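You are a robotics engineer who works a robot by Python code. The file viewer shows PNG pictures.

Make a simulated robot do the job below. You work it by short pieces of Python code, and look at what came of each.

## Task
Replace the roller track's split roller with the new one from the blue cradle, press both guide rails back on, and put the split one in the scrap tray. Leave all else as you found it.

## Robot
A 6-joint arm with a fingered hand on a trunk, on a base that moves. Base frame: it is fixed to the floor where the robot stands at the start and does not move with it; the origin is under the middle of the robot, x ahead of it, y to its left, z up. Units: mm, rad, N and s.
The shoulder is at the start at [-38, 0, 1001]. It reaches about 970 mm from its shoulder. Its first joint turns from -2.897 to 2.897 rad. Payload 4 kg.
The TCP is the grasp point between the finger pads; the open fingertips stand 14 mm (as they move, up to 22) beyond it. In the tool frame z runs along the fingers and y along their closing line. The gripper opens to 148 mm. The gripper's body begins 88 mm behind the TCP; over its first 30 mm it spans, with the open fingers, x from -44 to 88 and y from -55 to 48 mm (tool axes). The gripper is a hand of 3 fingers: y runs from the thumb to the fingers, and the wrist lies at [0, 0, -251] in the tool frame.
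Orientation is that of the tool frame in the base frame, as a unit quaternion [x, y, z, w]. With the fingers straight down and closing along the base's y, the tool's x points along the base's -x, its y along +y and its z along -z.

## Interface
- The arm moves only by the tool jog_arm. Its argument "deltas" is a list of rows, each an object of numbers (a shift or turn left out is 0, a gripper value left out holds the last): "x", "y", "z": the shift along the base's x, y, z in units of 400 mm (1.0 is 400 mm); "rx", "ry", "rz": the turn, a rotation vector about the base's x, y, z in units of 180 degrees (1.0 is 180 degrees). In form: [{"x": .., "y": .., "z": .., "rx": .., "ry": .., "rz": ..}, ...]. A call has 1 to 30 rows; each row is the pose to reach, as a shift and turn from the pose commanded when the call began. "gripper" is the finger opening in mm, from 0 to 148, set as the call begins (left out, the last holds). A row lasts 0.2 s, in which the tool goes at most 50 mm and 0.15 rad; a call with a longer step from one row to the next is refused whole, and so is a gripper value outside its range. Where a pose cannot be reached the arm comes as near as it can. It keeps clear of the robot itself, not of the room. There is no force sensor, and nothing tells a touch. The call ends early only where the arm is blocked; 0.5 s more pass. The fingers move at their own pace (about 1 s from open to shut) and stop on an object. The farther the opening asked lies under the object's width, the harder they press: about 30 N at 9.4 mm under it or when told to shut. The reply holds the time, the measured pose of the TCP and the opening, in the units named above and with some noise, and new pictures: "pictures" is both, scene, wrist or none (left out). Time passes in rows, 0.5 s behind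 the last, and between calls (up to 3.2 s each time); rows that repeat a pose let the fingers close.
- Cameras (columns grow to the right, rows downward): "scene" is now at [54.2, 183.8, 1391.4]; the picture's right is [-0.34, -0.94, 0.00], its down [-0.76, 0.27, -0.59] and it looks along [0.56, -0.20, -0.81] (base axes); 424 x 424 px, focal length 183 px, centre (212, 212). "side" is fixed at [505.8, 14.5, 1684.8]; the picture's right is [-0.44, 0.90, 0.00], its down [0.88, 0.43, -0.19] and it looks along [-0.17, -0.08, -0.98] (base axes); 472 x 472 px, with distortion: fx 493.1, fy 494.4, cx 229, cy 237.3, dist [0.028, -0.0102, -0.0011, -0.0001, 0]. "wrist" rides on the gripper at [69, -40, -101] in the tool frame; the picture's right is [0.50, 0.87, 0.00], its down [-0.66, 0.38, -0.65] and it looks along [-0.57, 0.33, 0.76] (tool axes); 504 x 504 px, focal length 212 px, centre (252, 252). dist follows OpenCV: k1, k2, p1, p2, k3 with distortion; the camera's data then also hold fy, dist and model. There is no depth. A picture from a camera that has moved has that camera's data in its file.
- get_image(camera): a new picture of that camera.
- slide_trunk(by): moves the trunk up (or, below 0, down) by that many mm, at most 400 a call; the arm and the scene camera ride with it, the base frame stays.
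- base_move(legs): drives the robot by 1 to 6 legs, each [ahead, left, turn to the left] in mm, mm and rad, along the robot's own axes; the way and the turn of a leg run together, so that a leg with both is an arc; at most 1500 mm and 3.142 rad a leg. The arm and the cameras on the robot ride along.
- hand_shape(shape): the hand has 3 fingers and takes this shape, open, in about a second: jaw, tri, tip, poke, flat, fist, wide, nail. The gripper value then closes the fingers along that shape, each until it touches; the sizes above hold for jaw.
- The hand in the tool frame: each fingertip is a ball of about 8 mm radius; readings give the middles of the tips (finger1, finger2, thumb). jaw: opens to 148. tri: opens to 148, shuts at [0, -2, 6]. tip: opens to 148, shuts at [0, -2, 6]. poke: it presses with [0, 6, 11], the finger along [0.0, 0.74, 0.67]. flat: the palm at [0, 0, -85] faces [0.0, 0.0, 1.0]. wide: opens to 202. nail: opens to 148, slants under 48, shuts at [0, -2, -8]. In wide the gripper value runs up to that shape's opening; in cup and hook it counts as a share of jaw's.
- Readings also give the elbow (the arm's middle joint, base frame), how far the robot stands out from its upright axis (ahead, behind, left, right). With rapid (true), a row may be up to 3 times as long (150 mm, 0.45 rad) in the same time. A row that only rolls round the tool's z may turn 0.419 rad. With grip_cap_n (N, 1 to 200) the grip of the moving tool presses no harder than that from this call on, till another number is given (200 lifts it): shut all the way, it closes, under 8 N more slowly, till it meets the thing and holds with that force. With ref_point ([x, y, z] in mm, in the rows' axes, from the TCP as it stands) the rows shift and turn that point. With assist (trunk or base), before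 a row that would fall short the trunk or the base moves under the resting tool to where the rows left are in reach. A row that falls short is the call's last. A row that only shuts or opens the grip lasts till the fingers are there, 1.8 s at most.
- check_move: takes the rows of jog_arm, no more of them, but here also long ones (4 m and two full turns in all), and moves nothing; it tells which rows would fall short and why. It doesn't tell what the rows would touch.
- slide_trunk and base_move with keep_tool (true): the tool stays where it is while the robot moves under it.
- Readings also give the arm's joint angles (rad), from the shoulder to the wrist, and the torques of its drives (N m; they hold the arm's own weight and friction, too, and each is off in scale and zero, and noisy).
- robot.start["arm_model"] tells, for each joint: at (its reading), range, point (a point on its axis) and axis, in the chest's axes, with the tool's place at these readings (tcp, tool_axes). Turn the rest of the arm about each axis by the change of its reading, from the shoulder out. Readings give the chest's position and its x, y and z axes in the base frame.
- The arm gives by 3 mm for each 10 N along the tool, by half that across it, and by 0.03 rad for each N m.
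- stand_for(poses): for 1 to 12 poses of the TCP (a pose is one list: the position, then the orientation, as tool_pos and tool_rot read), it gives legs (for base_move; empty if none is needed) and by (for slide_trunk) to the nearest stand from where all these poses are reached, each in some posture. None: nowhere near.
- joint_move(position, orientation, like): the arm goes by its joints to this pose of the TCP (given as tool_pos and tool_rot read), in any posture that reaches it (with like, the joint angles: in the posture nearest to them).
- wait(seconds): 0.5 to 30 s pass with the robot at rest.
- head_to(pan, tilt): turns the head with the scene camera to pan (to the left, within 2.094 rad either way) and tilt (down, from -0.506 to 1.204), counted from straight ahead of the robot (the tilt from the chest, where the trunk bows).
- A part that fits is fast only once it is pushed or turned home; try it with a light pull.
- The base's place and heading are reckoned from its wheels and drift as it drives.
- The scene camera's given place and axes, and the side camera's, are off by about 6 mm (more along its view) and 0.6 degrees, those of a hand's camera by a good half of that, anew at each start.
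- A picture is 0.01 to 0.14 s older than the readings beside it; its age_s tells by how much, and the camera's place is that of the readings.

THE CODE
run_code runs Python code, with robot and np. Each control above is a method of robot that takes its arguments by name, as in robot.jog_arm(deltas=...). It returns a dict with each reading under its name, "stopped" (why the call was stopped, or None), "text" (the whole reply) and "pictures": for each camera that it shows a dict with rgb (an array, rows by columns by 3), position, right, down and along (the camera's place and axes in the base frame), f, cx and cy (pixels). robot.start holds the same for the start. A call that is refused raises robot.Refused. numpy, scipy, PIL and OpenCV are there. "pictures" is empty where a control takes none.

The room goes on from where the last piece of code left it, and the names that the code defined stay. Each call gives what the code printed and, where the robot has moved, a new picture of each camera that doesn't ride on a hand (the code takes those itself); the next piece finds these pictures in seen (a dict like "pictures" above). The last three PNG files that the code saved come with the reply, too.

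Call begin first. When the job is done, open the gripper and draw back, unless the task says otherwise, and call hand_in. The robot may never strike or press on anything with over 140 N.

Request:
begin()

```text
The code runs in /workdir/runs/start0.
time: 0.0
tool_pos: [304.6, -294.1, 1036.2]
tool_rot: [0.0, 1.0, 0.0, 0.0]
finger_gap: 147.9
shape: jaw
fingertips: [[71.2, 40.8, 6.2], [-71.3, 41.5, 5.6], [-1.0, -81.6, 6.3]]
joint angles: [0.812, 0.052, 0.0, 1.696, 0.15, 1.258, -2.419]
joint torques: [1.14, -13.01, 0.21, -7.34, -0.08, 0.11, 0.06]
elbow: [72.8, -39.2, 1357.7]
trunk travel left (down, up): [-150.0, 167.0]
robot x, y, heading: [-0.4, -1.4, -0.004]
stands out: [386.0, 316.0, 353.0, 385.0]
chest position: [-66.4, 0.3, 1007.2]
chest axes: [[0.9806, 0.0, -0.196], [0.0, 1.0, 0.0], [0.196, 0.0, 0.9806]]
head pan, tilt: [-0.347, 0.935]
at 0 s; pictures: scene, side
```

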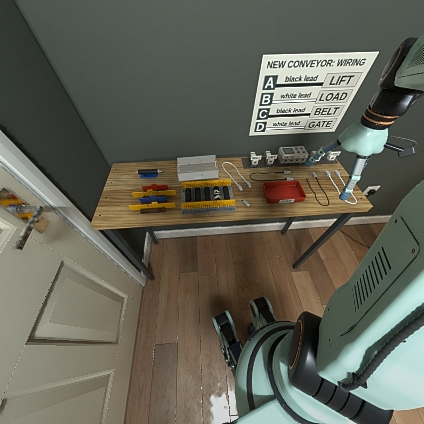

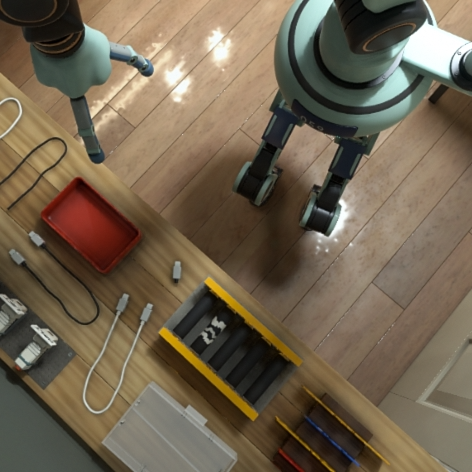

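```python
from PIL import Image
import cv2, pickle
print(robot.start.keys())
print(robot.start['text'])
print(robot.start['arm_model'])
for k,v in robot.start['pictures'].items():
    print(k,{a:b for a,b in v.items() if a!='rgb'})
def crop(pic,box,scale,name):
    im=Image.fromarray(np.asarray(pic['rgb']).astype(np.uint8)).crop(box)
    im=im.resize((int(im.width*scale),int(im.height*scale)),Image.LANCZOS)
    im.save(name)
P0=robot.start['pictures']
crop(P0['side'],(140,252,400,472),4,'a.png')
crop(P0['scene'],(90,130,330,240),5,'b.png')
```

```text
dict_keys(['stopped', 'text', 'time', 'tool_pos', 'tool_rot', 'finger_gap', 'shape', 'fingertips', 'joint angles', 'joint torques', 'elbow', 'trunk travel left (down, up)', 'robot x, y, heading', 'stands out', 'chest position', 'chest axes', 'head pan, tilt', 'pictures', 'arm_model'])
time: 0.0
tool_pos: [304.6, -294.1, 1036.2]
tool_rot: [0.0, 1.0, 0.0, 0.0]
finger_gap: 147.9
shape: jaw
fingertips: [[71.2, 40.8, 6.2], [-71.3, 41.5, 5.6], [-1.0, -81.6, 6.3]]
joint angles: [0.812, 0.052, 0.0, 1.696, 0.15, 1.258, -2.419]
joint torques: [1.14, -13.01, 0.21, -7.34, -0.08, 0.11, 0.06]
elbow: [72.8, -39.2, 1357.7]
trunk travel left (down, up): [-150.0, 167.0]
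robot x, y, heading: [-0.4, -1.4, -0.004]
stands out: [386.0, 316.0, 353.0, 385.0]
chest position: [-66.4, 0.3, 1007.2]
chest axes: [[0.9806, 0.0, -0.196], [0.0, 1.0, 0.0], [0.196, 0.0, 0.9806]]
head pan, tilt: [-0.347, 0.935]
{'at': [0.81245, 0.05323, 0.0, 1.69594, 0.15027, 1.25891, -2.41972], 'range': [[-2.86234, 2.86234], [-1.46608, 2.05949], [0.0, 0.0], [0.03491, 2.56563], [-2.86234, 2.86234], [-2.00713, 2.00713], [-3.00197, 3.00197]], 'point': [[30.0, 0.0, -167.5], [30.0, 0.0, 0.0], [34.1, -4.3, 112.2], [69.8, -42.0, 371.9], [149.3, -125.9, 389.6], [308.4, -293.8, 348.0], [322.1, -293.8, 279.3]], 'axis': [[0.0, 0.0, -1.0], [0.7259, 0.6878, 0.0], [0.0, 0.0, 0.0], [0.7259, 0.6878, 0.0], [0.6768, -0.7144, -0.1774], [0.736, 0.6607, 0.1473], [0.1962, 0.0, -0.9806]], 'slides': [False, False, False, False, False, False, False], 'tcp': [357.5, -293.8, 102.1], 'tool_axes': [[-0.9806, 0.0, -0.1962], [0.0, 1.0, 0.0], [0.1962, 0.0, -0.9806]]}
scene {'position': array([  54.2,  183.8, 1391.4]), 'right': array([-0.3411, -0.94  ,  0.    ]), 'down': array([-0.757 ,  0.2746, -0.593 ]), 'along': array([ 0.5574, -0.2022, -0.8052]), 'f': 183.1, 'cx': 212.0, 'cy': 212.0, 'age_s': 0.053}
wrist {'position': array([ 236.1, -333.4, 1137.3]), 'right': array([-4.999e-01,  8.661e-01,  2.000e-04]), 'down': array([0.6562, 0.3788, 0.6525]), 'along': array([ 0.5652,  0.3263, -0.7578]), 'f': 211.7, 'cx': 252.0, 'cy': 252.0, 'age_s': 0.045}
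side {'position': array([ 505.8,   14.5, 1684.8]), 'right': array([-0.4418,  0.8971,  0.    ]), 'down': array([ 0.8811,  0.434 , -0.1878]), 'along': array([-0.1685, -0.083 , -0.9822]), 'f': 493.1, 'cx': 229.0, 'cy': 237.3, 'fy': 494.4, 'dist': array([ 0.028 , -0.0102, -0.0011, -0.0001,  0.    ]), 'model': 'radial', 'age_s': 0.031}
at 0 s; pictures: a.png, b.png
```

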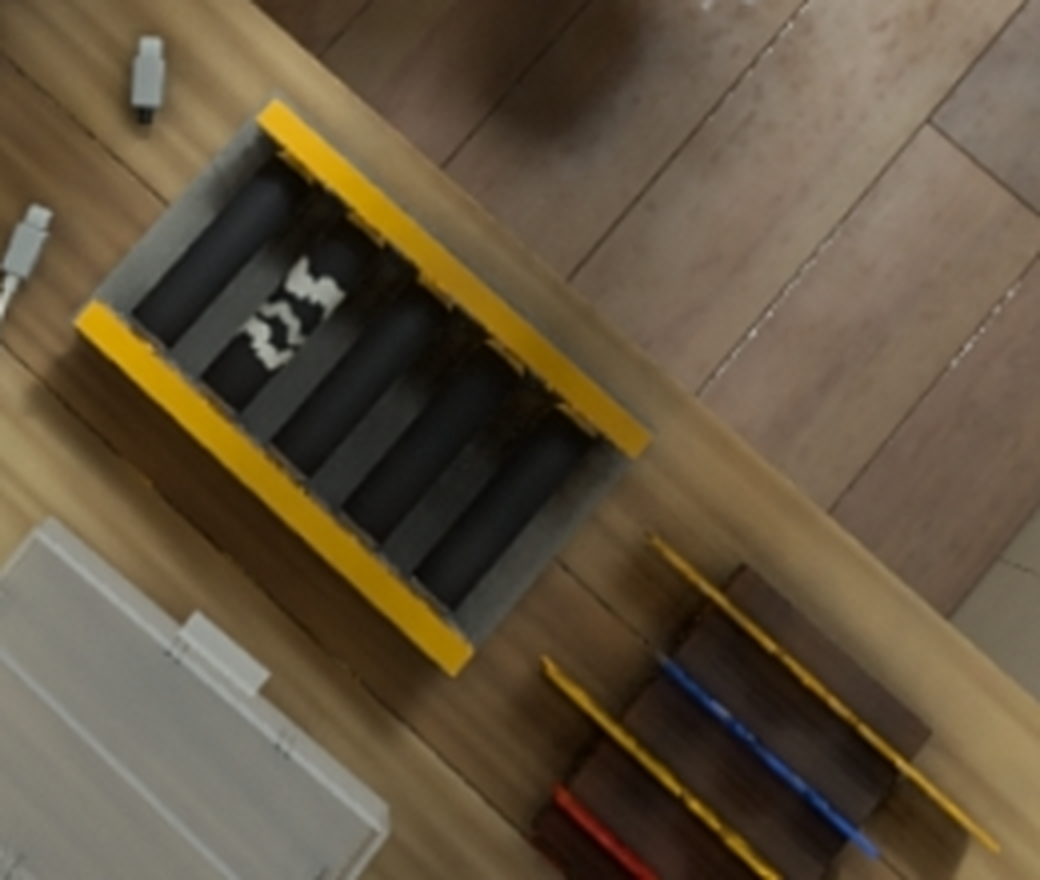

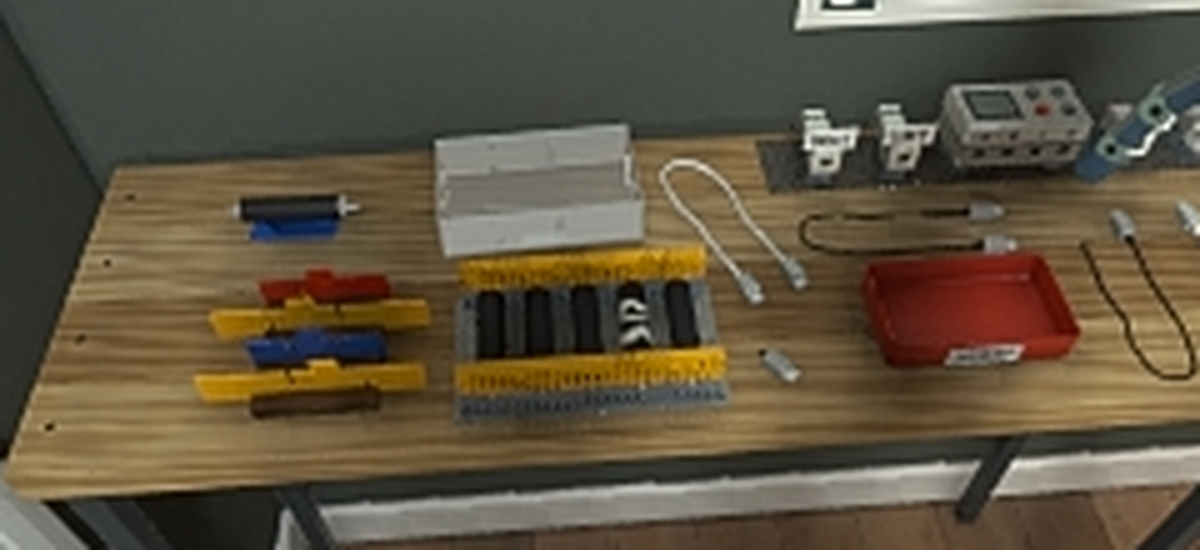

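```python
from scipy.spatial.transform import Rotation as Rot
np.set_printoptions(precision=2,suppress=True,linewidth=160)
def ray(pic,u,v):
    fx=pic['f'];fy=pic.get('fy',fx)
    if 'dist' in pic and pic['dist'] is not None:
        K=np.array([[fx,0,pic['cx']],[0,fy,pic['cy']],[0,0,1.]])
        x,y=cv2.undistortPoints(np.array([[[u,v]]],float),K,np.array(pic['dist'],float))[0,0]
    else:
        x=(u-pic['cx'])/fx;y=(v-pic['cy'])/fy
    d=np.array(pic['along'])+x*np.array(pic['right'])+y*np.array(pic['down'])
    return np.array(pic['position'],float),d/np.linalg.norm(d)
def onz(pic,u,v,z):
    o,d=ray(pic,u,v);return o+d*(z-o[2])/d[2]
def tri(obs):
    A=np.zeros((3,3));b=np.zeros(3);rs=[]
    for pic,u,v in obs:
        o,d=ray(pic,u,v);M=np.eye(3)-np.outer(d,d);A+=M;b+=M@o;rs.append((o,M))
    p=np.linalg.solve(A,b)
    return p,np.array([np.linalg.norm(M@(p-o)) for o,M in rs])
def proj(pic,p):
    q=np.atleast_2d(np.array(p,float))-np.array(pic['position'])
    x=q@pic['right']/(q@pic['along']);y=q@pic['down']/(q@pic['along'])
    if 'dist' in pic and pic['dist'] is not None:
        k1,k2,p1,p2,k3=pic['dist'];r2=x*x+y*y;s=1+k1*r2+k2*r2**2+k3*r2**3
        x,y=x*s+2*p1*x*y+p2*(r2+2*x*x),y*s+p1*(r2+2*y*y)+2*p2*x*y
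    return np.stack([pic['cx']+pic['f']*x,pic['cy']+pic.get('fy',pic['f'])*y],-1)
sd=P0['side'];sc=P0['scene']
def A(x,y):return (sd,140+x/4,252+y/4)
def B(x,y):return (sc,90+x/5,130+y/5)
for n,a,b in [('near rail R',(268,110),(724,352)),('near rail L',(645,445),(456,368)),('far rail R',(85,315),(704,250)),('far rail L',(465,665),(460,265)),('plug',(148,80),(780,365)),('yel1 R',(650,538),(424,368)),('yel1 L',(998,850),(195,380))]:
    print(n,*tri([A(*a),B(*b)]))
print('tray',tri([(sd,92,225),B(970,310)]))
for n,b in [('cradle',(293,215)),('tblFL',(10,495)),('tblBL',(120,168)),('tblFR',(1100,430))]:
    print(n,onz(*B(*b),760))
Image.fromarray(P0['wrist']['rgb']).save('w.png')
```

```text
near rail R [445.95 -54.05 855.81] [3.09 3.09]
near rail L [499.01 143.42 857.88] [1.6 1.6]
far rail R [554.63 -84.29 854.23] [2.73 2.73]
far rail L [607.87 113.91 854.01] [0.67 0.67]
plug [ 453.9  -112.95  806.32] [2.61 2.61]
yel1 R [531.85 165.19 828.91] [1.46 1.46]
yel1 L [578.44 337.26 832.64] [0.63 0.63]
tray (array([ 446.97, -287.39,  815.45]), array([2.86, 2.86]))
cradle [832.41 244.06 760.  ]
tblFL [575.8  506.27 760.  ]
tblBL [969.55 406.12 760.  ]
tblFR [ 330.71 -355.89  760.  ]
at 0 s; pictures: w.png
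```

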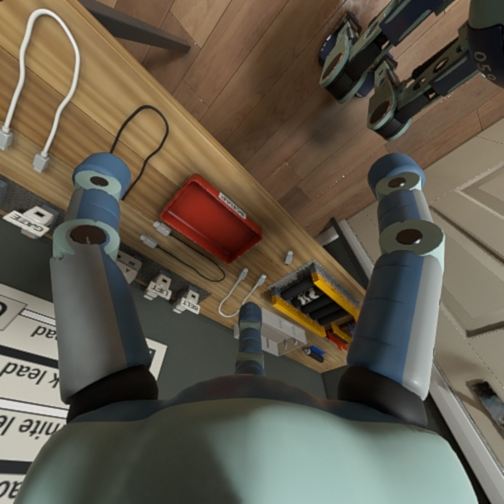

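```python
class S: pass
st=S()
st.p=np.array(robot.start['tool_pos'],float); st.R=Rot.from_quat(robot.start['tool_rot']); st.last=robot.start
def show(r):
    print('t',r['time'],'pos',r['tool_pos'],'rot',r['tool_rot'],'gap',r['finger_gap'],'stopped',r['stopped'])
def rows_to(p,R,step=40,astep=0.12,p0=None,R0=None):
    p0=st.p if p0 is None else p0; R0=st.R if R0 is None else R0
    dp=np.array(p,float)-p0; rv=(R*R0.inv()).as_rotvec()
    n=max(1,int(np.ceil(max(np.linalg.norm(dp)/step,np.linalg.norm(rv)/astep))))
    return [(p0+dp*(i+1)/n, Rot.from_rotvec(rv*(i+1)/n)*R0) for i in range(n)]
def mk(poses):
    out=[]
    for p,R in poses:
        d=(p-st.p)/400; rv=(R*st.R.inv()).as_rotvec()/np.pi
        out.append(dict(x=float(d[0]),y=float(d[1]),z=float(d[2]),rx=float(rv[0]),ry=float(rv[1]),rz=float(rv[2])))
    return out
def sync(r):
    st.p=np.array(r['tool_pos'],float); st.R=Rot.from_quat(r['tool_rot']); st.last=r
def run(poses,quiet=False,**kw):
    r=None
    for i in range(0,len(poses),30):
        ch=poses[i:i+30]
        k=dict(kw)
        if i+30<len(poses): k.pop('pictures',None)
        r=robot.jog_arm(deltas=mk(ch),**k); st.last=r
        st.p,st.R=np.array(ch[-1][0],float),ch[-1][1]
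        if r['stopped']:
            print('STOPPED',r['text']); sync(r); break
    if not quiet: show(r)
    return r
def go(p=None,R=None,step=40,astep=0.12,hold=0,**kw):
    p=st.p if p is None else np.array(p,float); R=st.R if R is None else R
    ps=rows_to(p,R,step,astep); ps+= [ps[-1]]*hold
    return run(ps,**kw)
def chk(p,R):
    r=robot.check_move(deltas=mk([(np.array(p,float),R)])); return r['text']
Rdown=Rot.from_quat([0,1,0,0])
def Rz(deg): return Rot.from_euler('z',deg,degrees=True)
pics={}
def snap(name,cam='wrist',scale=2):
    r=robot.get_image(camera=cam); pic=r['pictures'][cam]; pics[name]=pic
    pic['tool_pos']=r.get('tool_pos');pic['tool_rot']=r.get('tool_rot')
    im=Image.fromarray(pic['rgb']); im=im.resize((im.width*scale,im.height*scale),Image.LANCZOS); im.save(name+'.png'); return pic
print(chk([470,10,980],Rdown))
r=go([440,-20,1000],Rdown)
print(r['text'])
snap('w1')
```

```text
every row is in reach
fingertips at the last pose, as now bent (base frame): [[398.0, 51.0, 974.0], [540.0, 51.0, 975.0], [469.0, -72.0, 975.0]]
t 2.1 pos [439.2, -19.8, 1000.2] rot [0.0, 1.0, -0.002, -0.001] gap 147.9 stopped None
time: 2.1
tool_pos: [439.2, -19.8, 1000.2]
tool_rot: [0.0, 1.0, -0.002, -0.001]
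finger_gap: 147.9
shape: jaw
fingertips: [[71.2, 40.8, 6.2], [-71.3, 41.5, 5.6], [-1.0, -81.6, 6.3]]
joint angles: [0.045, 0.094, 0.0, 1.674, 0.005, 1.178, -1.616]
joint torques: [0.05, -15.16, 0.38, -7.01, 0.0, 0.1, 0.06]
elbow: [104.2, -3.1, 1347.5]
joints allow a turn about the tool's z of: [4.538, -1.396]
trunk travel left (down, up): [-150.0, 167.0]
robot x, y, heading: [-0.4, -1.4, -0.004]
stands out: [522.0, 316.0, 353.0, 260.0]
chest position: [-66.5, 0.2, 1007.2]
chest axes: [[0.9806, 0.0, -0.196], [0.0, 1.0, 0.0001], [0.196, -0.0001, 0.9806]]
head pan, tilt: [-0.347, 0.935]
at 2 s; pictures: scene, side, w1.png
```

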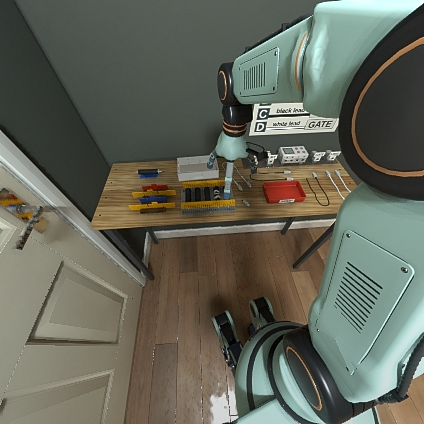

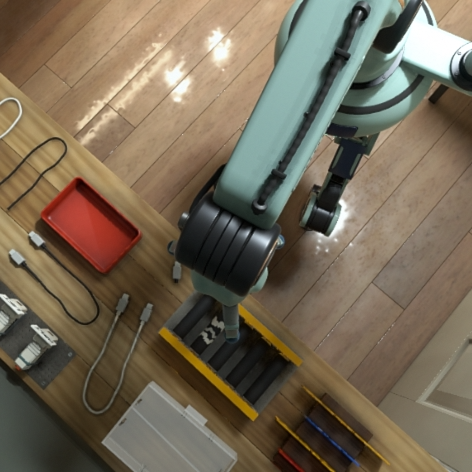

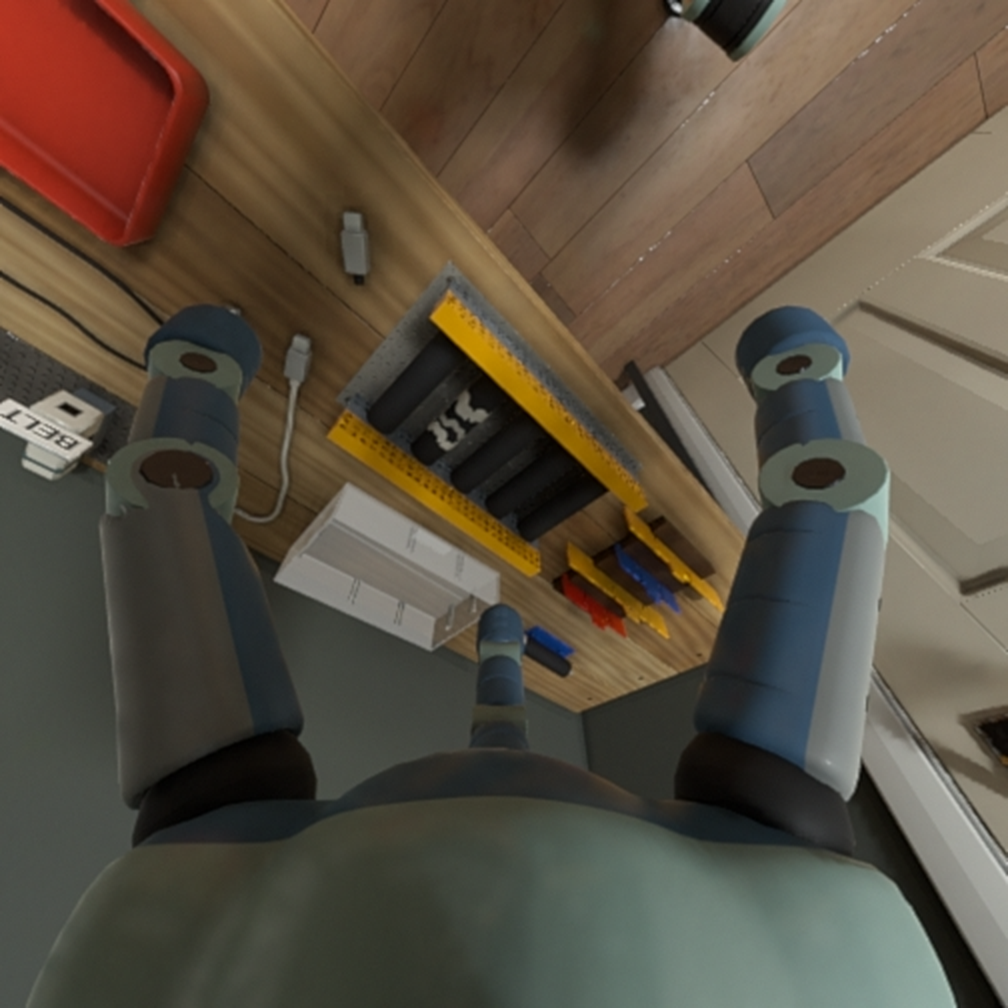

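```python
r=go([470,40,900],Rz(-45)*Rdown)
snap('w2')
r=go([420,55,880],Rz(-45)*Rdown)
snap('w3')
```

```text
t 4.0 pos [469.1, 39.1, 900.7] rot [0.383, 0.924, 0.001, 0.001] gap 147.9 stopped None
t 4.8 pos [418.2, 55.6, 880.4] rot [0.382, 0.924, -0.001, 0.001] gap 147.9 stopped None
at 5 s; pictures: scene, side, w2.png, w3.png
```

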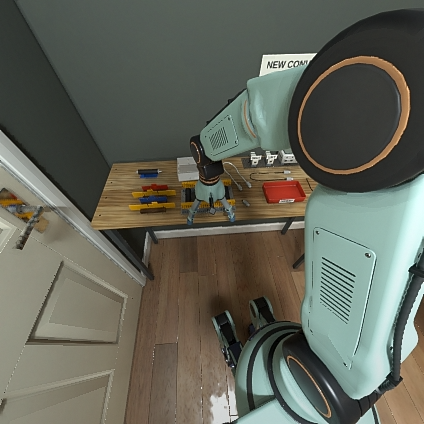

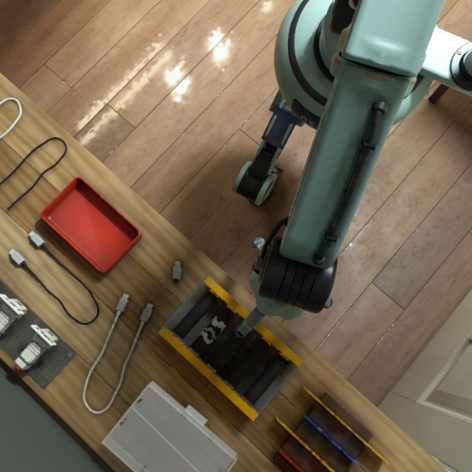

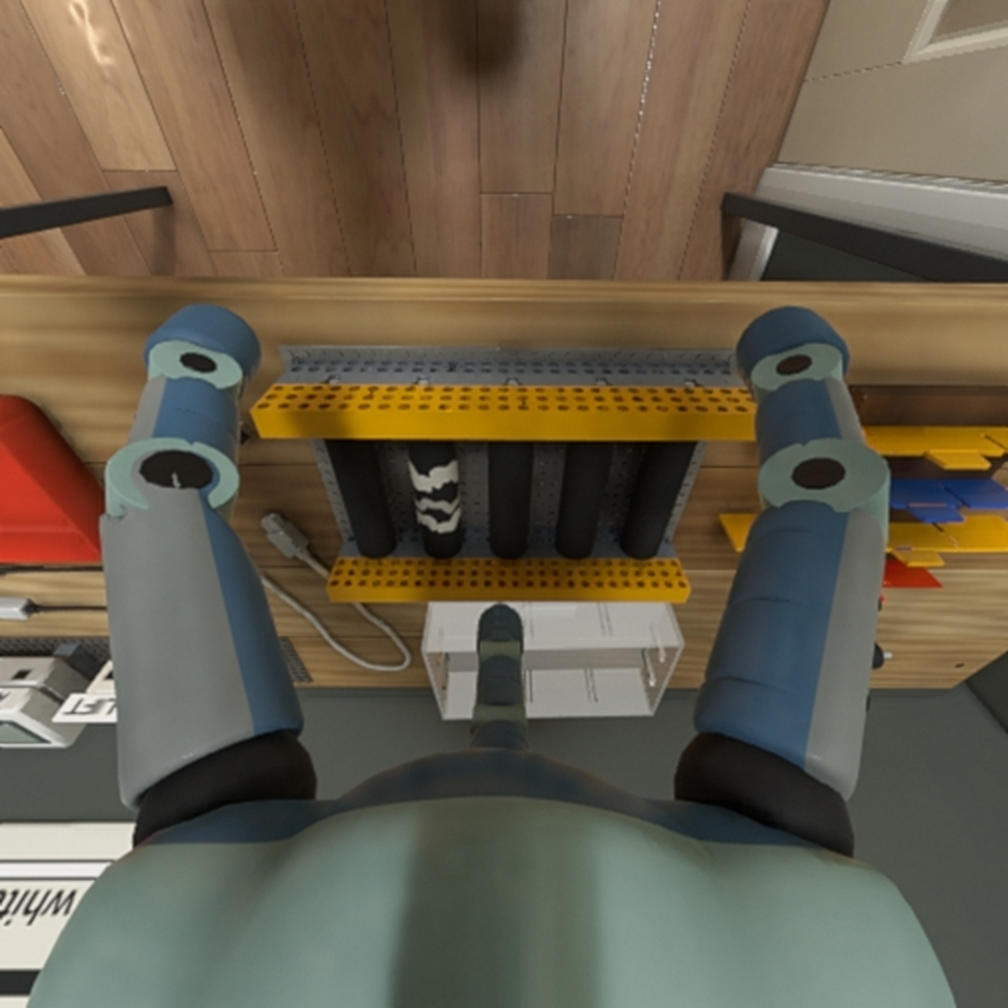

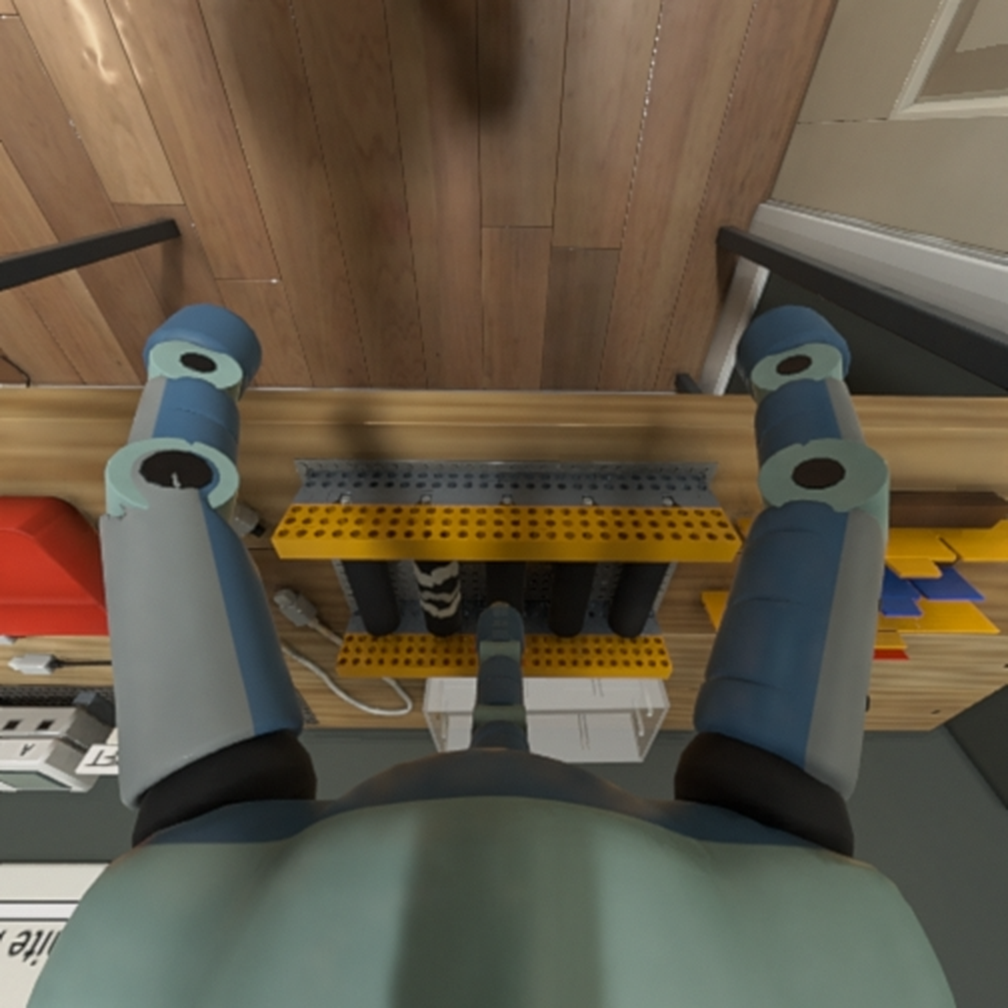

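```python
def cropr(pic,box,scale,name,rot=True,gain=1.0):
    a=np.asarray(pic['rgb']).astype(float)
    if gain!=1.0: a=255*(a/255)**(1/gain)
    im=Image.fromarray(a.clip(0,255).astype(np.uint8)).crop(box)
    im=im.resize((int(im.width*scale),int(im.height*scale)),Image.BICUBIC)
    if rot: im=im.rotate(180)
    im.save(name)
cropr(pics['w2'],(115,160,390,310),5,'a.png',gain=1.3)
cropr(pics['w3'],(125,215,385,350),5,'b.png',gain=1.3)
```

```text
at 5 s; pictures: a.png, b.png
```

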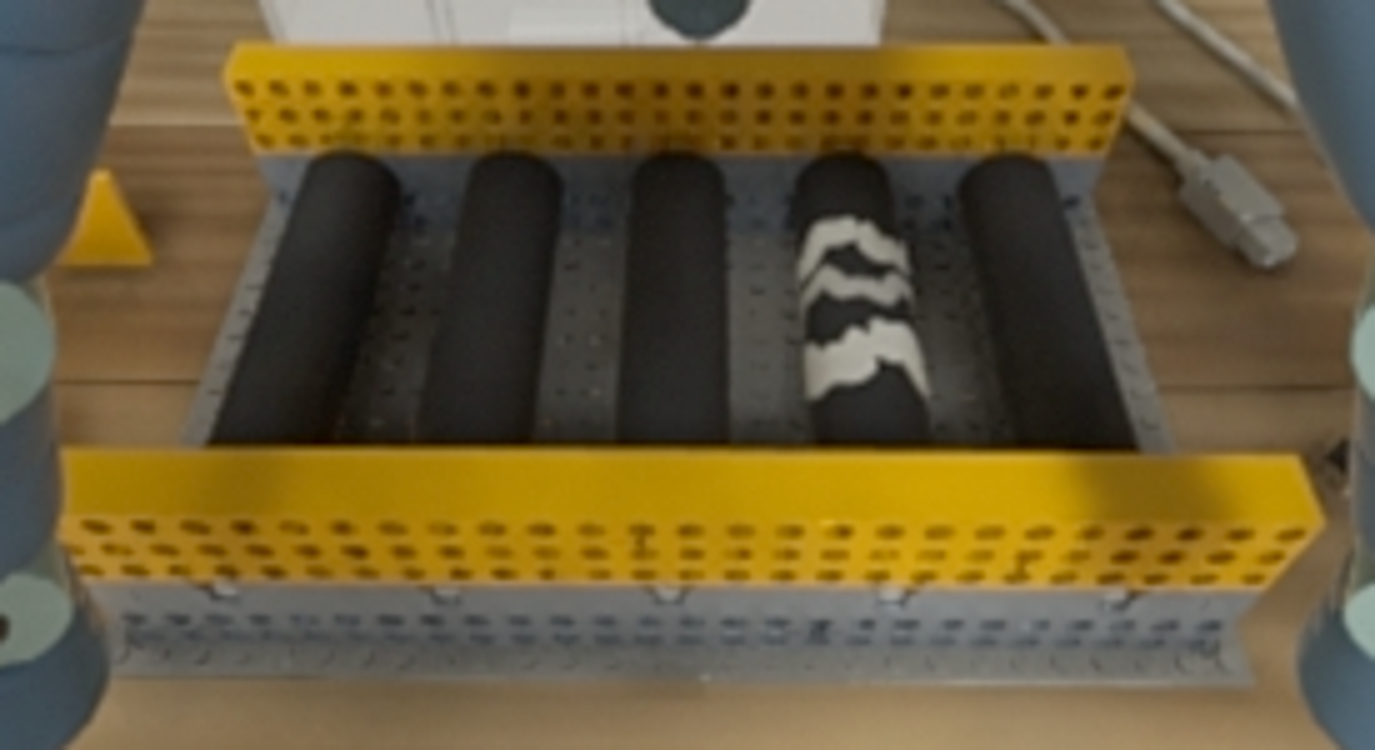

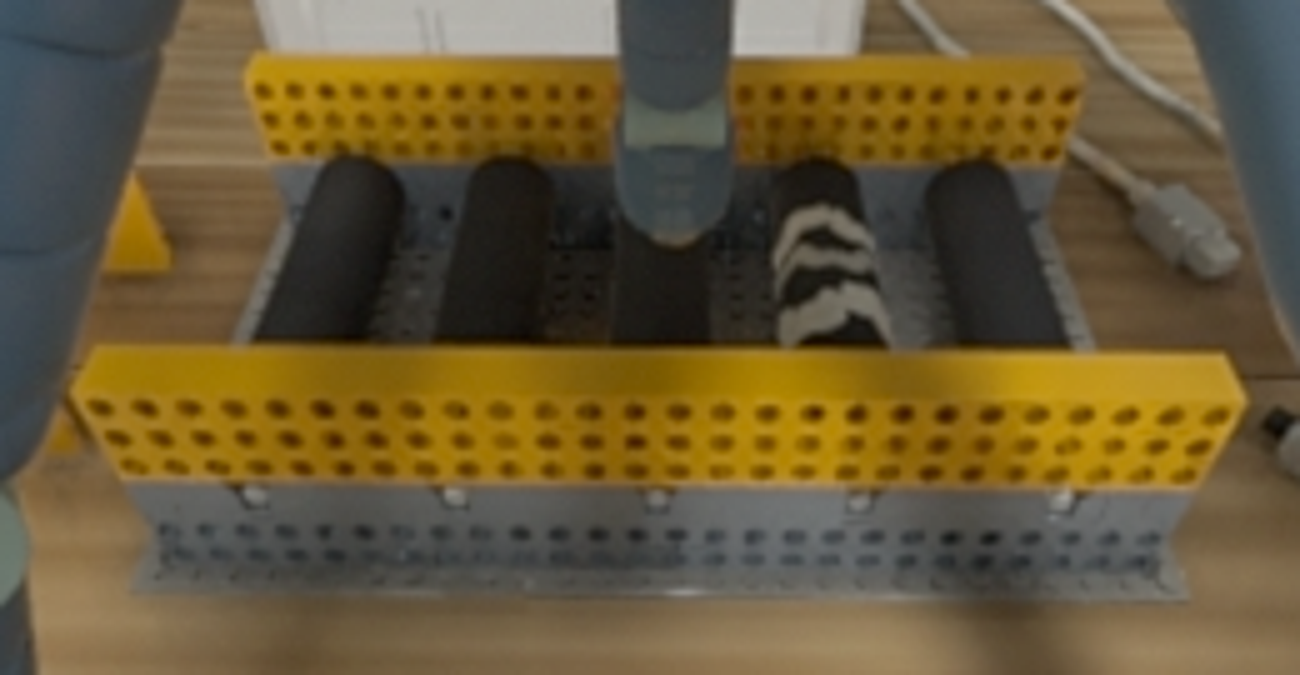

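```python
print(onz(*B(293,205),830))
r=go([420,55,960],Rz(-45)*Rdown)
print(chk([660,260,930],Rz(-45)*Rdown))
print(chk([745,235,830],Rz(-105)*Rdown))
print(chk([745,235,830],Rz(75)*Rdown))
ps=[[745,235,830]+list((Rz(-105)*Rdown).as_quat()),[745,235,950]+list((Rz(-105)*Rdown).as_quat()),[447,-287,830]+list((Rz(-15)*Rdown).as_quat()),[472,45,840]+list((Rz(-105)*Rdown).as_quat()),[700,420,820]+list((Rz(-105)*Rdown).as_quat())]
ps=[[float(x) for x in p] for p in ps]
print(robot.stand_for(poses=ps))
```

```text
[759.71 235.39 830.  ]
t 5.7 pos [417.4, 55.8, 960.5] rot [0.382, 0.924, -0.001, 0.0] gap 147.9 stopped None
would fall short: row 1 (row 1: the arm is stretched; short by 46.0 mm and 0.0 rad; the last pose is in reach with the trunk moved by 150.0 mm; with assist the robot looks for a place from which the rows are in reach)
fingertips at the last pose, as now bent (base frame): [[638.0, 339.0, 924.0], [738.0, 239.0, 925.0], [601.0, 202.0, 925.0]]
would fall short: row 1 (row 1: the arm is stretched; short by 112.0 mm and 0.297 rad; no clear posture reaches the last pose from here; it does with the base 200.0 mm ahead and 0.0 to the left; with assist the robot looks for a place from which the rows are in reach)
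fingertips at the last pose, as now bent (base frame): [[802.0, 293.0, 824.0], [765.0, 156.0, 825.0], [665.0, 257.0, 825.0]]
would fall short: row 1 (row 1: the arm is stretched; short by 111.0 mm and 0.593 rad; no clear posture reaches the last pose from here; it does with the base 200.0 mm ahead and 0.0 to the left; with assist the robot looks for a place from which the rows are in reach)
fingertips at the last pose, as now bent (base frame): [[686.0, 177.0, 824.0], [723.0, 314.0, 825.0], [823.0, 214.0, 825.0]]
{'stopped': None, 'text': 'legs: [[225.0, 150.0, 0.0]]\nby: 100.0', 'legs': [[225.0, 150.0, 0.0]], 'by': 100.0, 'pictures': {}}
at 6 s; pictures: scene, side
```

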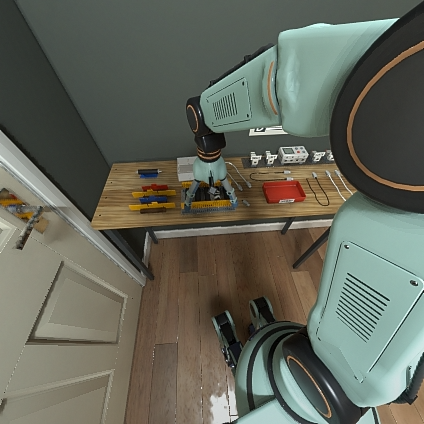

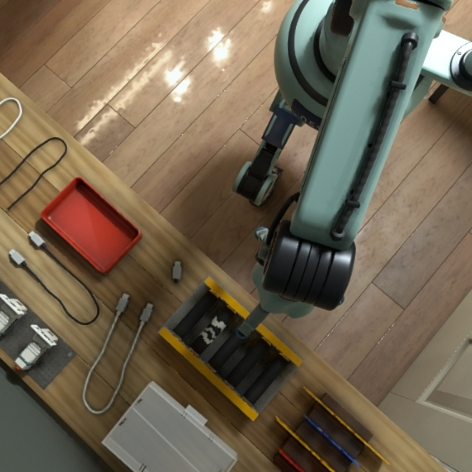

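```python
r=go([420,55,1000],Rz(-125)*Rdown,astep=0.14)
r=go([420,55,1000],Rz(-205)*Rdown,astep=0.14)
snap('w4')
print(r['text'])
for n,p in [('wheelR',(255,190)),('wheelL',(320,222))]: print(n,onz(sd,*p,50))
for z in (300,500,700): print(z,onz(sd,335,132,z),onz(sd,275,55,z))
print('edge',onz(sd,0,78,800),onz(sd,447,472,800))
```

```text
t 8.1 pos [418.6, 55.9, 1001.0] rot [0.887, 0.462, -0.001, 0.0] gap 147.9 stopped None
t 10.5 pos [418.5, 56.1, 1001.4] rot [0.977, -0.215, -0.001, -0.001] gap 147.9 stopped None
time: 10.5
tool_pos: [418.5, 56.1, 1001.4]
tool_rot: [0.977, -0.215, -0.001, -0.001]
finger_gap: 147.9
shape: jaw
fingertips: [[71.2, 40.8, 6.2], [-71.3, 41.5, 5.6], [-1.0, -81.6, 6.3]]
joint angles: [-0.136, 0.051, 0.0, 1.735, -0.028, 1.161, 2.15]
joint torques: [-1.1, -14.4, 0.21, -6.89, 0.01, 0.05, 0.08]
elbow: [88.0, 7.7, 1356.3]
joints allow a turn about the tool's z of: [0.873, -5.061]
trunk travel left (down, up): [-150.0, 167.0]
robot x, y, heading: [-0.4, -1.4, -0.004]
stands out: [527.0, 316.0, 353.0, 260.0]
chest position: [-66.3, 0.3, 1007.2]
chest axes: [[0.9806, 0.0, -0.1961], [0.0, 1.0, 0.0], [0.1961, 0.0, 0.9806]]
head pan, tilt: [-0.347, 0.935]
wheelR [  37.83 -116.41   50.  ]
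wheelL [ 41.75 130.02  50.  ]
300 [-155.84   39.74  300.  ] [-302.06 -226.45  300.  ]
500 [-60.28  36.09 500.  ] [-185.39 -191.65  500.  ]
700 [ 35.28  32.45 700.  ] [ -68.71 -156.85  700.  ]
edge [ 269.54 -594.27  800.  ] [549.52 439.81 800.  ]
at 10 s; pictures: scene, side, w4.png
```

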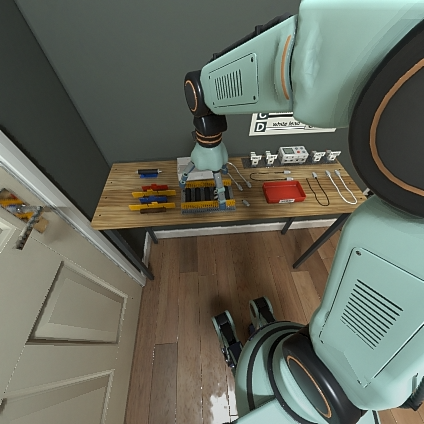

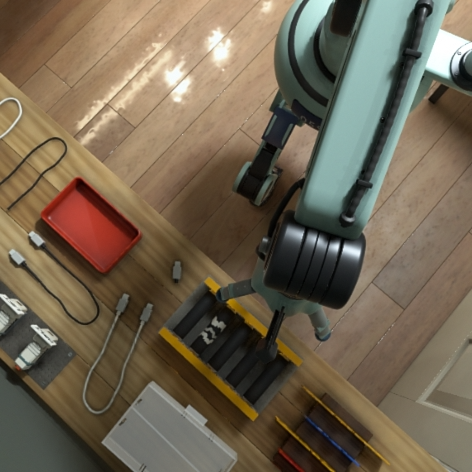

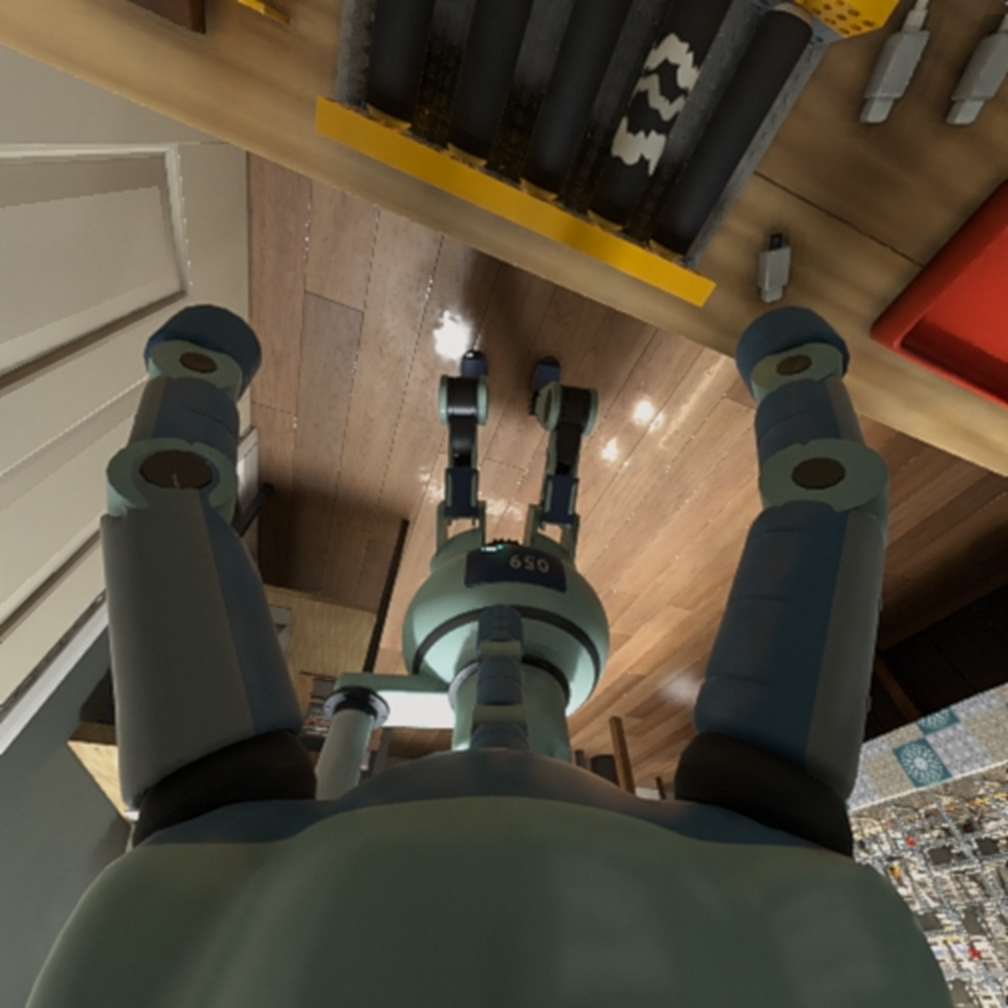

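```python
r=go([400,55,1020],Rz(-125)*Rdown,astep=0.14)
r=go([400,55,1020],Rz(-45)*Rdown,astep=0.14)
r=robot.base_move(legs=[[190,100,0]])
print(r['text']); sync(r)
snap('w5')
```

```text
t 12.8 pos [398.3, 54.6, 1020.9] rot [0.887, 0.461, 0.0, -0.002] gap 147.9 stopped None
t 15.2 pos [398.0, 54.4, 1021.1] rot [0.38, 0.925, -0.001, -0.002] gap 147.9 stopped None
time: 17.1
tool_pos: [587.4, 155.2, 1019.8]
tool_rot: [0.382, 0.924, 0.0, -0.002]
finger_gap: 147.9
shape: jaw
fingertips: [[71.2, 40.8, 6.2], [-71.3, 41.5, 5.6], [-1.0, -81.6, 6.3]]
joint angles: [-0.145, -0.014, 0.0, 1.763, -0.03, 1.203, -0.634]
joint torques: [-0.58, -12.57, 0.24, -7.38, -0.02, 0.23, 0.08]
elbow: [255.6, 104.7, 1361.5]
trunk travel left (down, up): [-150.0, 167.0]
robot x, y, heading: [187.3, 97.7, -0.005]
stands out: [489.0, 316.0, 353.0, 260.0]
chest position: [122.6, 99.1, 1007.6]
chest axes: [[0.9805, -0.0011, -0.1963], [0.0011, 1.0, -0.0001], [0.1963, -0.0001, 0.9805]]
head pan, tilt: [-0.347, 0.935]
at 17 s; pictures: scene, side, w5.png
```

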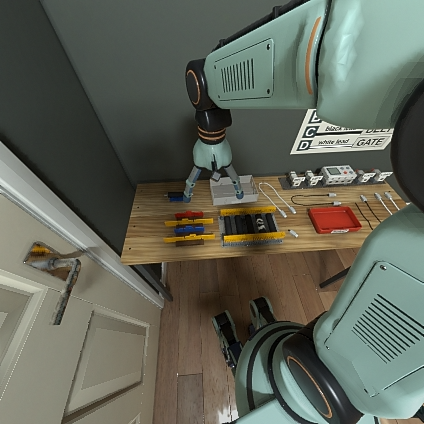

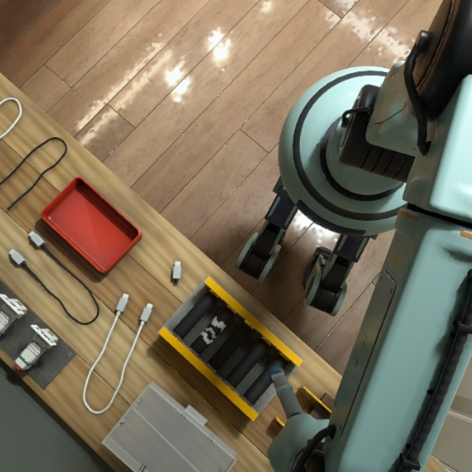

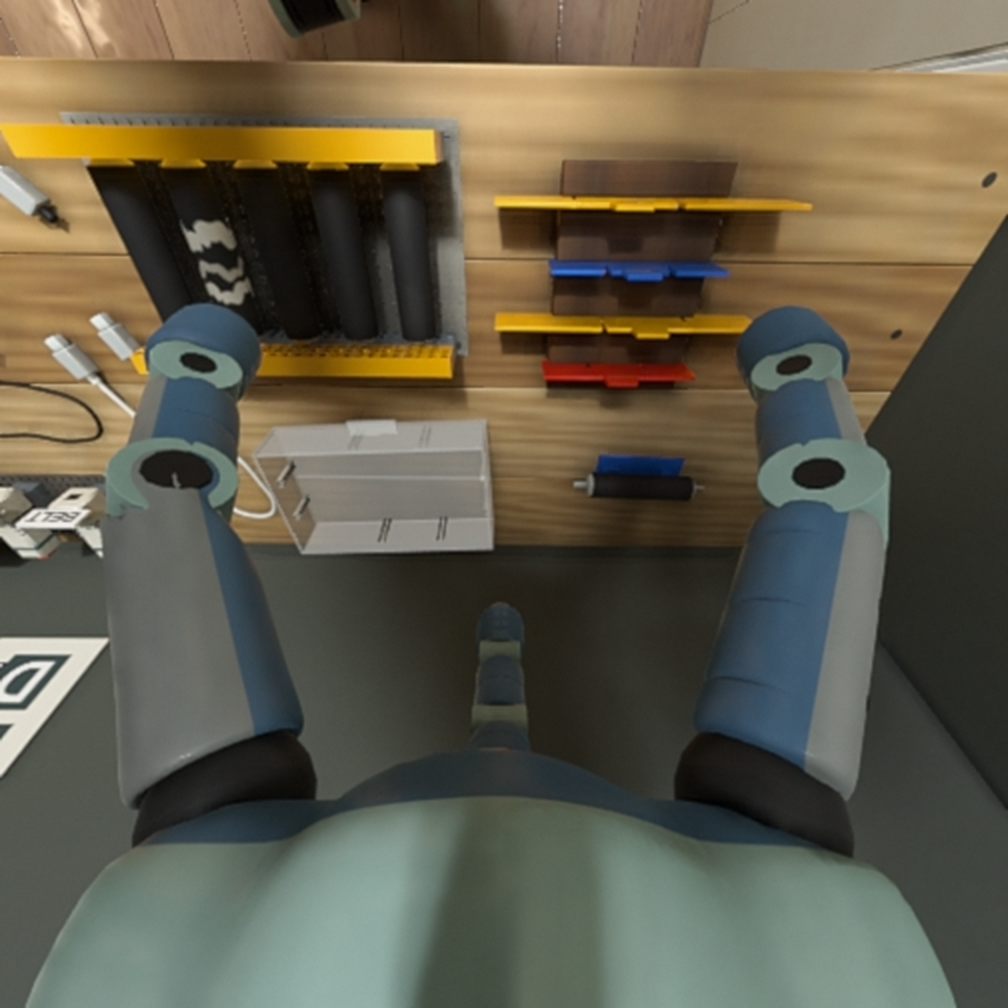

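```python
U=np.array([np.sin(np.radians(15)),np.cos(np.radians(15)),0]);V=np.array([np.cos(np.radians(15)),-np.sin(np.radians(15)),0])
def uv(p): p=np.array(p); return np.stack([p@U,p@V,p[...,2]],-1)
def W(u,v,z): return u*U+v*V+np.array([0,0,z])
w=pics['w5']
for n,p in [('back edge',(600,548)),('front edge',(500,63)),('left',(950,270)),('left2',(895,400)),('cradle',(640,460)),('boxFL',(487,421)),('rack',(563,160)),('rack',(737,163))]:
    print(n,uv(onz(w,p[0]/2,p[1]/2,800)))
print(uv(st.p))
r=go(W(420,600,930),Rz(-45)*Rdown,hold=2)
snap('w6')
r=go(W(420,650,915),Rz(-45)*Rdown,hold=2)
snap('w7')
```

```text
back edge [407.53 790.16 800.  ]
front edge [299.53 418.7  800.  ]
left [605.13 516.54 800.  ]
left2 [625.62 612.77 800.  ]
cradle [427.01 672.98 800.  ]
boxFL [287.18 632.56 800.  ]
rack [336.54 458.57 800.  ]
rack [439.87 459.9  800.  ]
[ 301.94  527.22 1019.8 ]
t 18.9 pos [689.8, 248.2, 931.3] rot [0.382, 0.924, 0.0, -0.002] gap 147.9 stopped None
t 19.9 pos [736.0, 236.3, 916.1] rot [0.382, 0.924, -0.001, 0.0] gap 147.9 stopped None
at 20 s; pictures: scene, side, w6.png, w7.png
```

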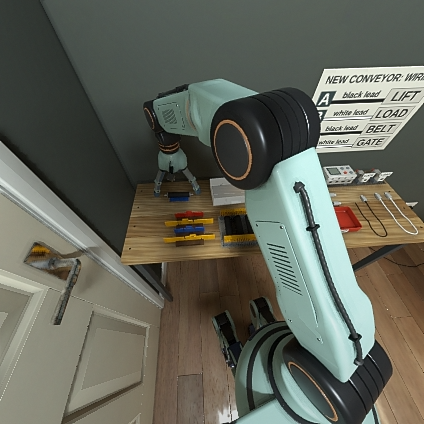

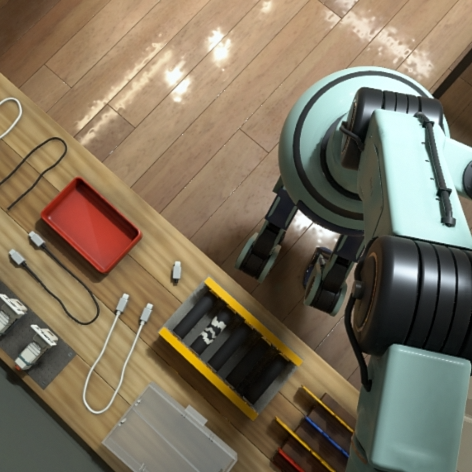

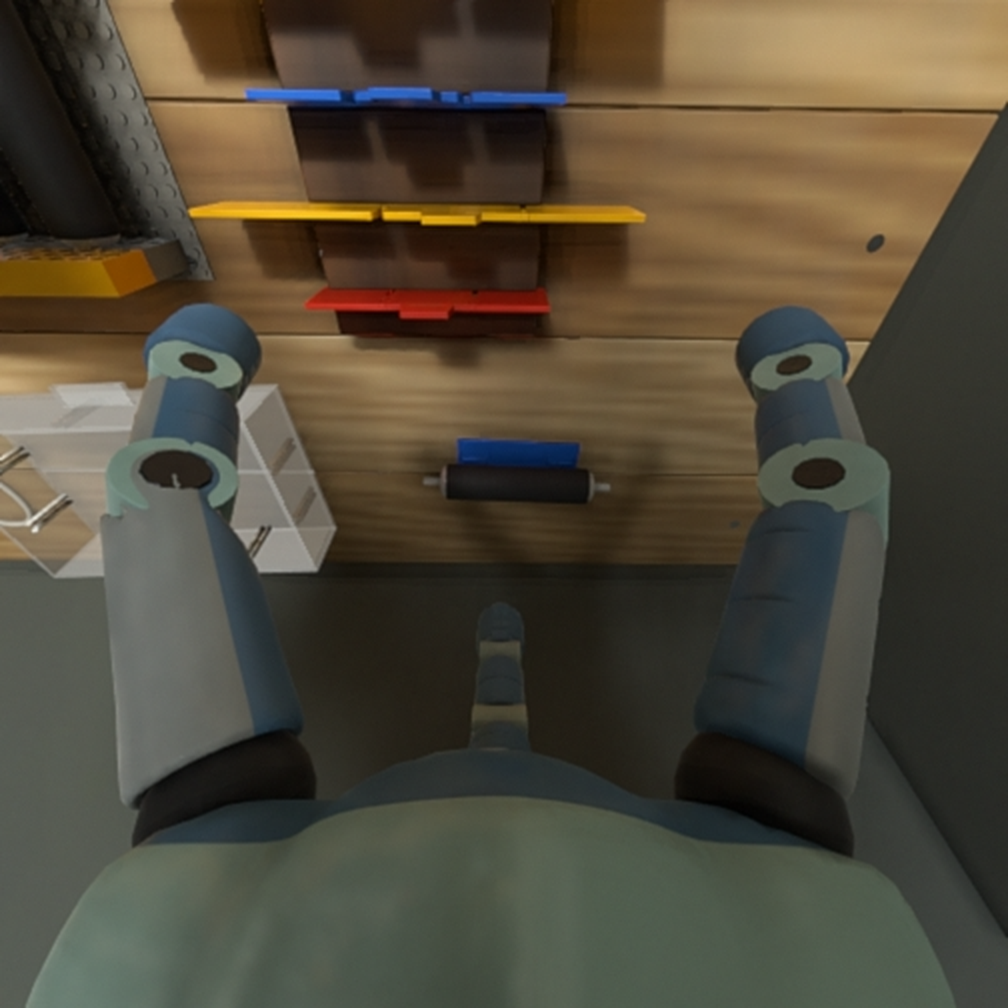

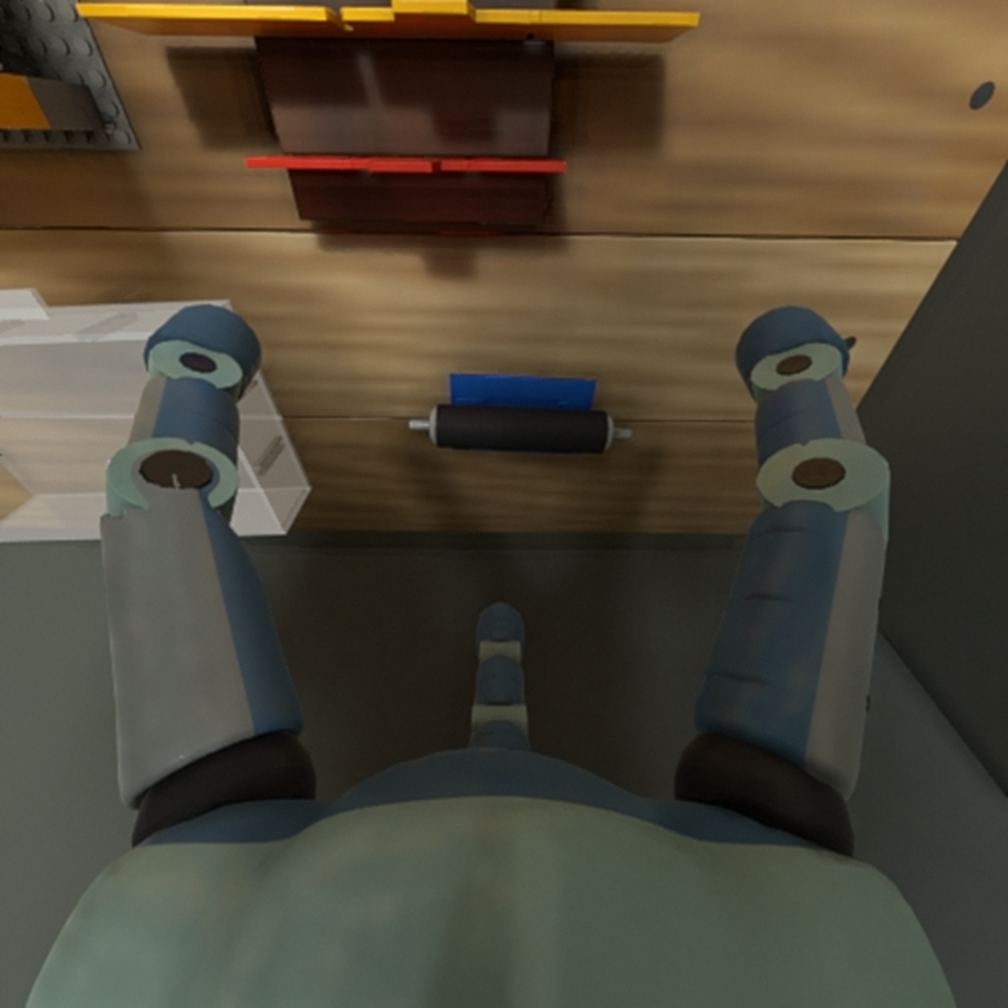

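```python
r=go(W(420,620,960),Rz(-45)*Rdown)
r=go(W(165,490,960),Rz(-45)*Rdown)
r=go(W(165,480,900),Rz(-45)*Rdown,hold=3); snap('t1')
r=go(W(125,500,905),Rz(45)*Rdown,hold=3); snap('t2')
r=go(W(165,500,910),Rz(-45)*Rdown,astep=0.14)
r=go(W(215,500,905),Rz(-135)*Rdown,hold=3); snap('t3')
r=go(W(165,530,905),Rz(-225)*Rdown,hold=3); snap('t4')
print(r['joint angles'])
```

```text
t 20.6 pos [707.9, 243.3, 961.4] rot [0.382, 0.924, 0.0, 0.003] gap 147.9 stopped None
t 22.6 pos [515.8, 32.2, 961.8] rot [0.382, 0.924, 0.002, 0.001] gap 147.9 stopped None
t 23.7 pos [508.3, 34.5, 902.0] rot [0.382, 0.924, -0.001, 0.001] gap 147.9 stopped None
t 27.2 pos [516.8, -9.1, 906.4] rot [-0.384, 0.923, 0.0, 0.0] gap 147.9 stopped None
t 30.1 pos [528.3, 29.2, 911.0] rot [0.385, 0.923, 0.0, 0.0] gap 147.9 stopped None
t 33.5 pos [540.1, 77.8, 906.2] rot [0.924, 0.382, -0.002, 0.0] gap 147.9 stopped None
t 37.0 pos [555.8, 21.9, 906.8] rot [0.925, -0.381, 0.0, -0.002] gap 147.9 stopped None
[0.211, 0.045, 0.0, 2.051, 0.059, 0.852, 2.105]
at 37 s; pictures: scene, side, t2.png, t3.png, t4.png
```

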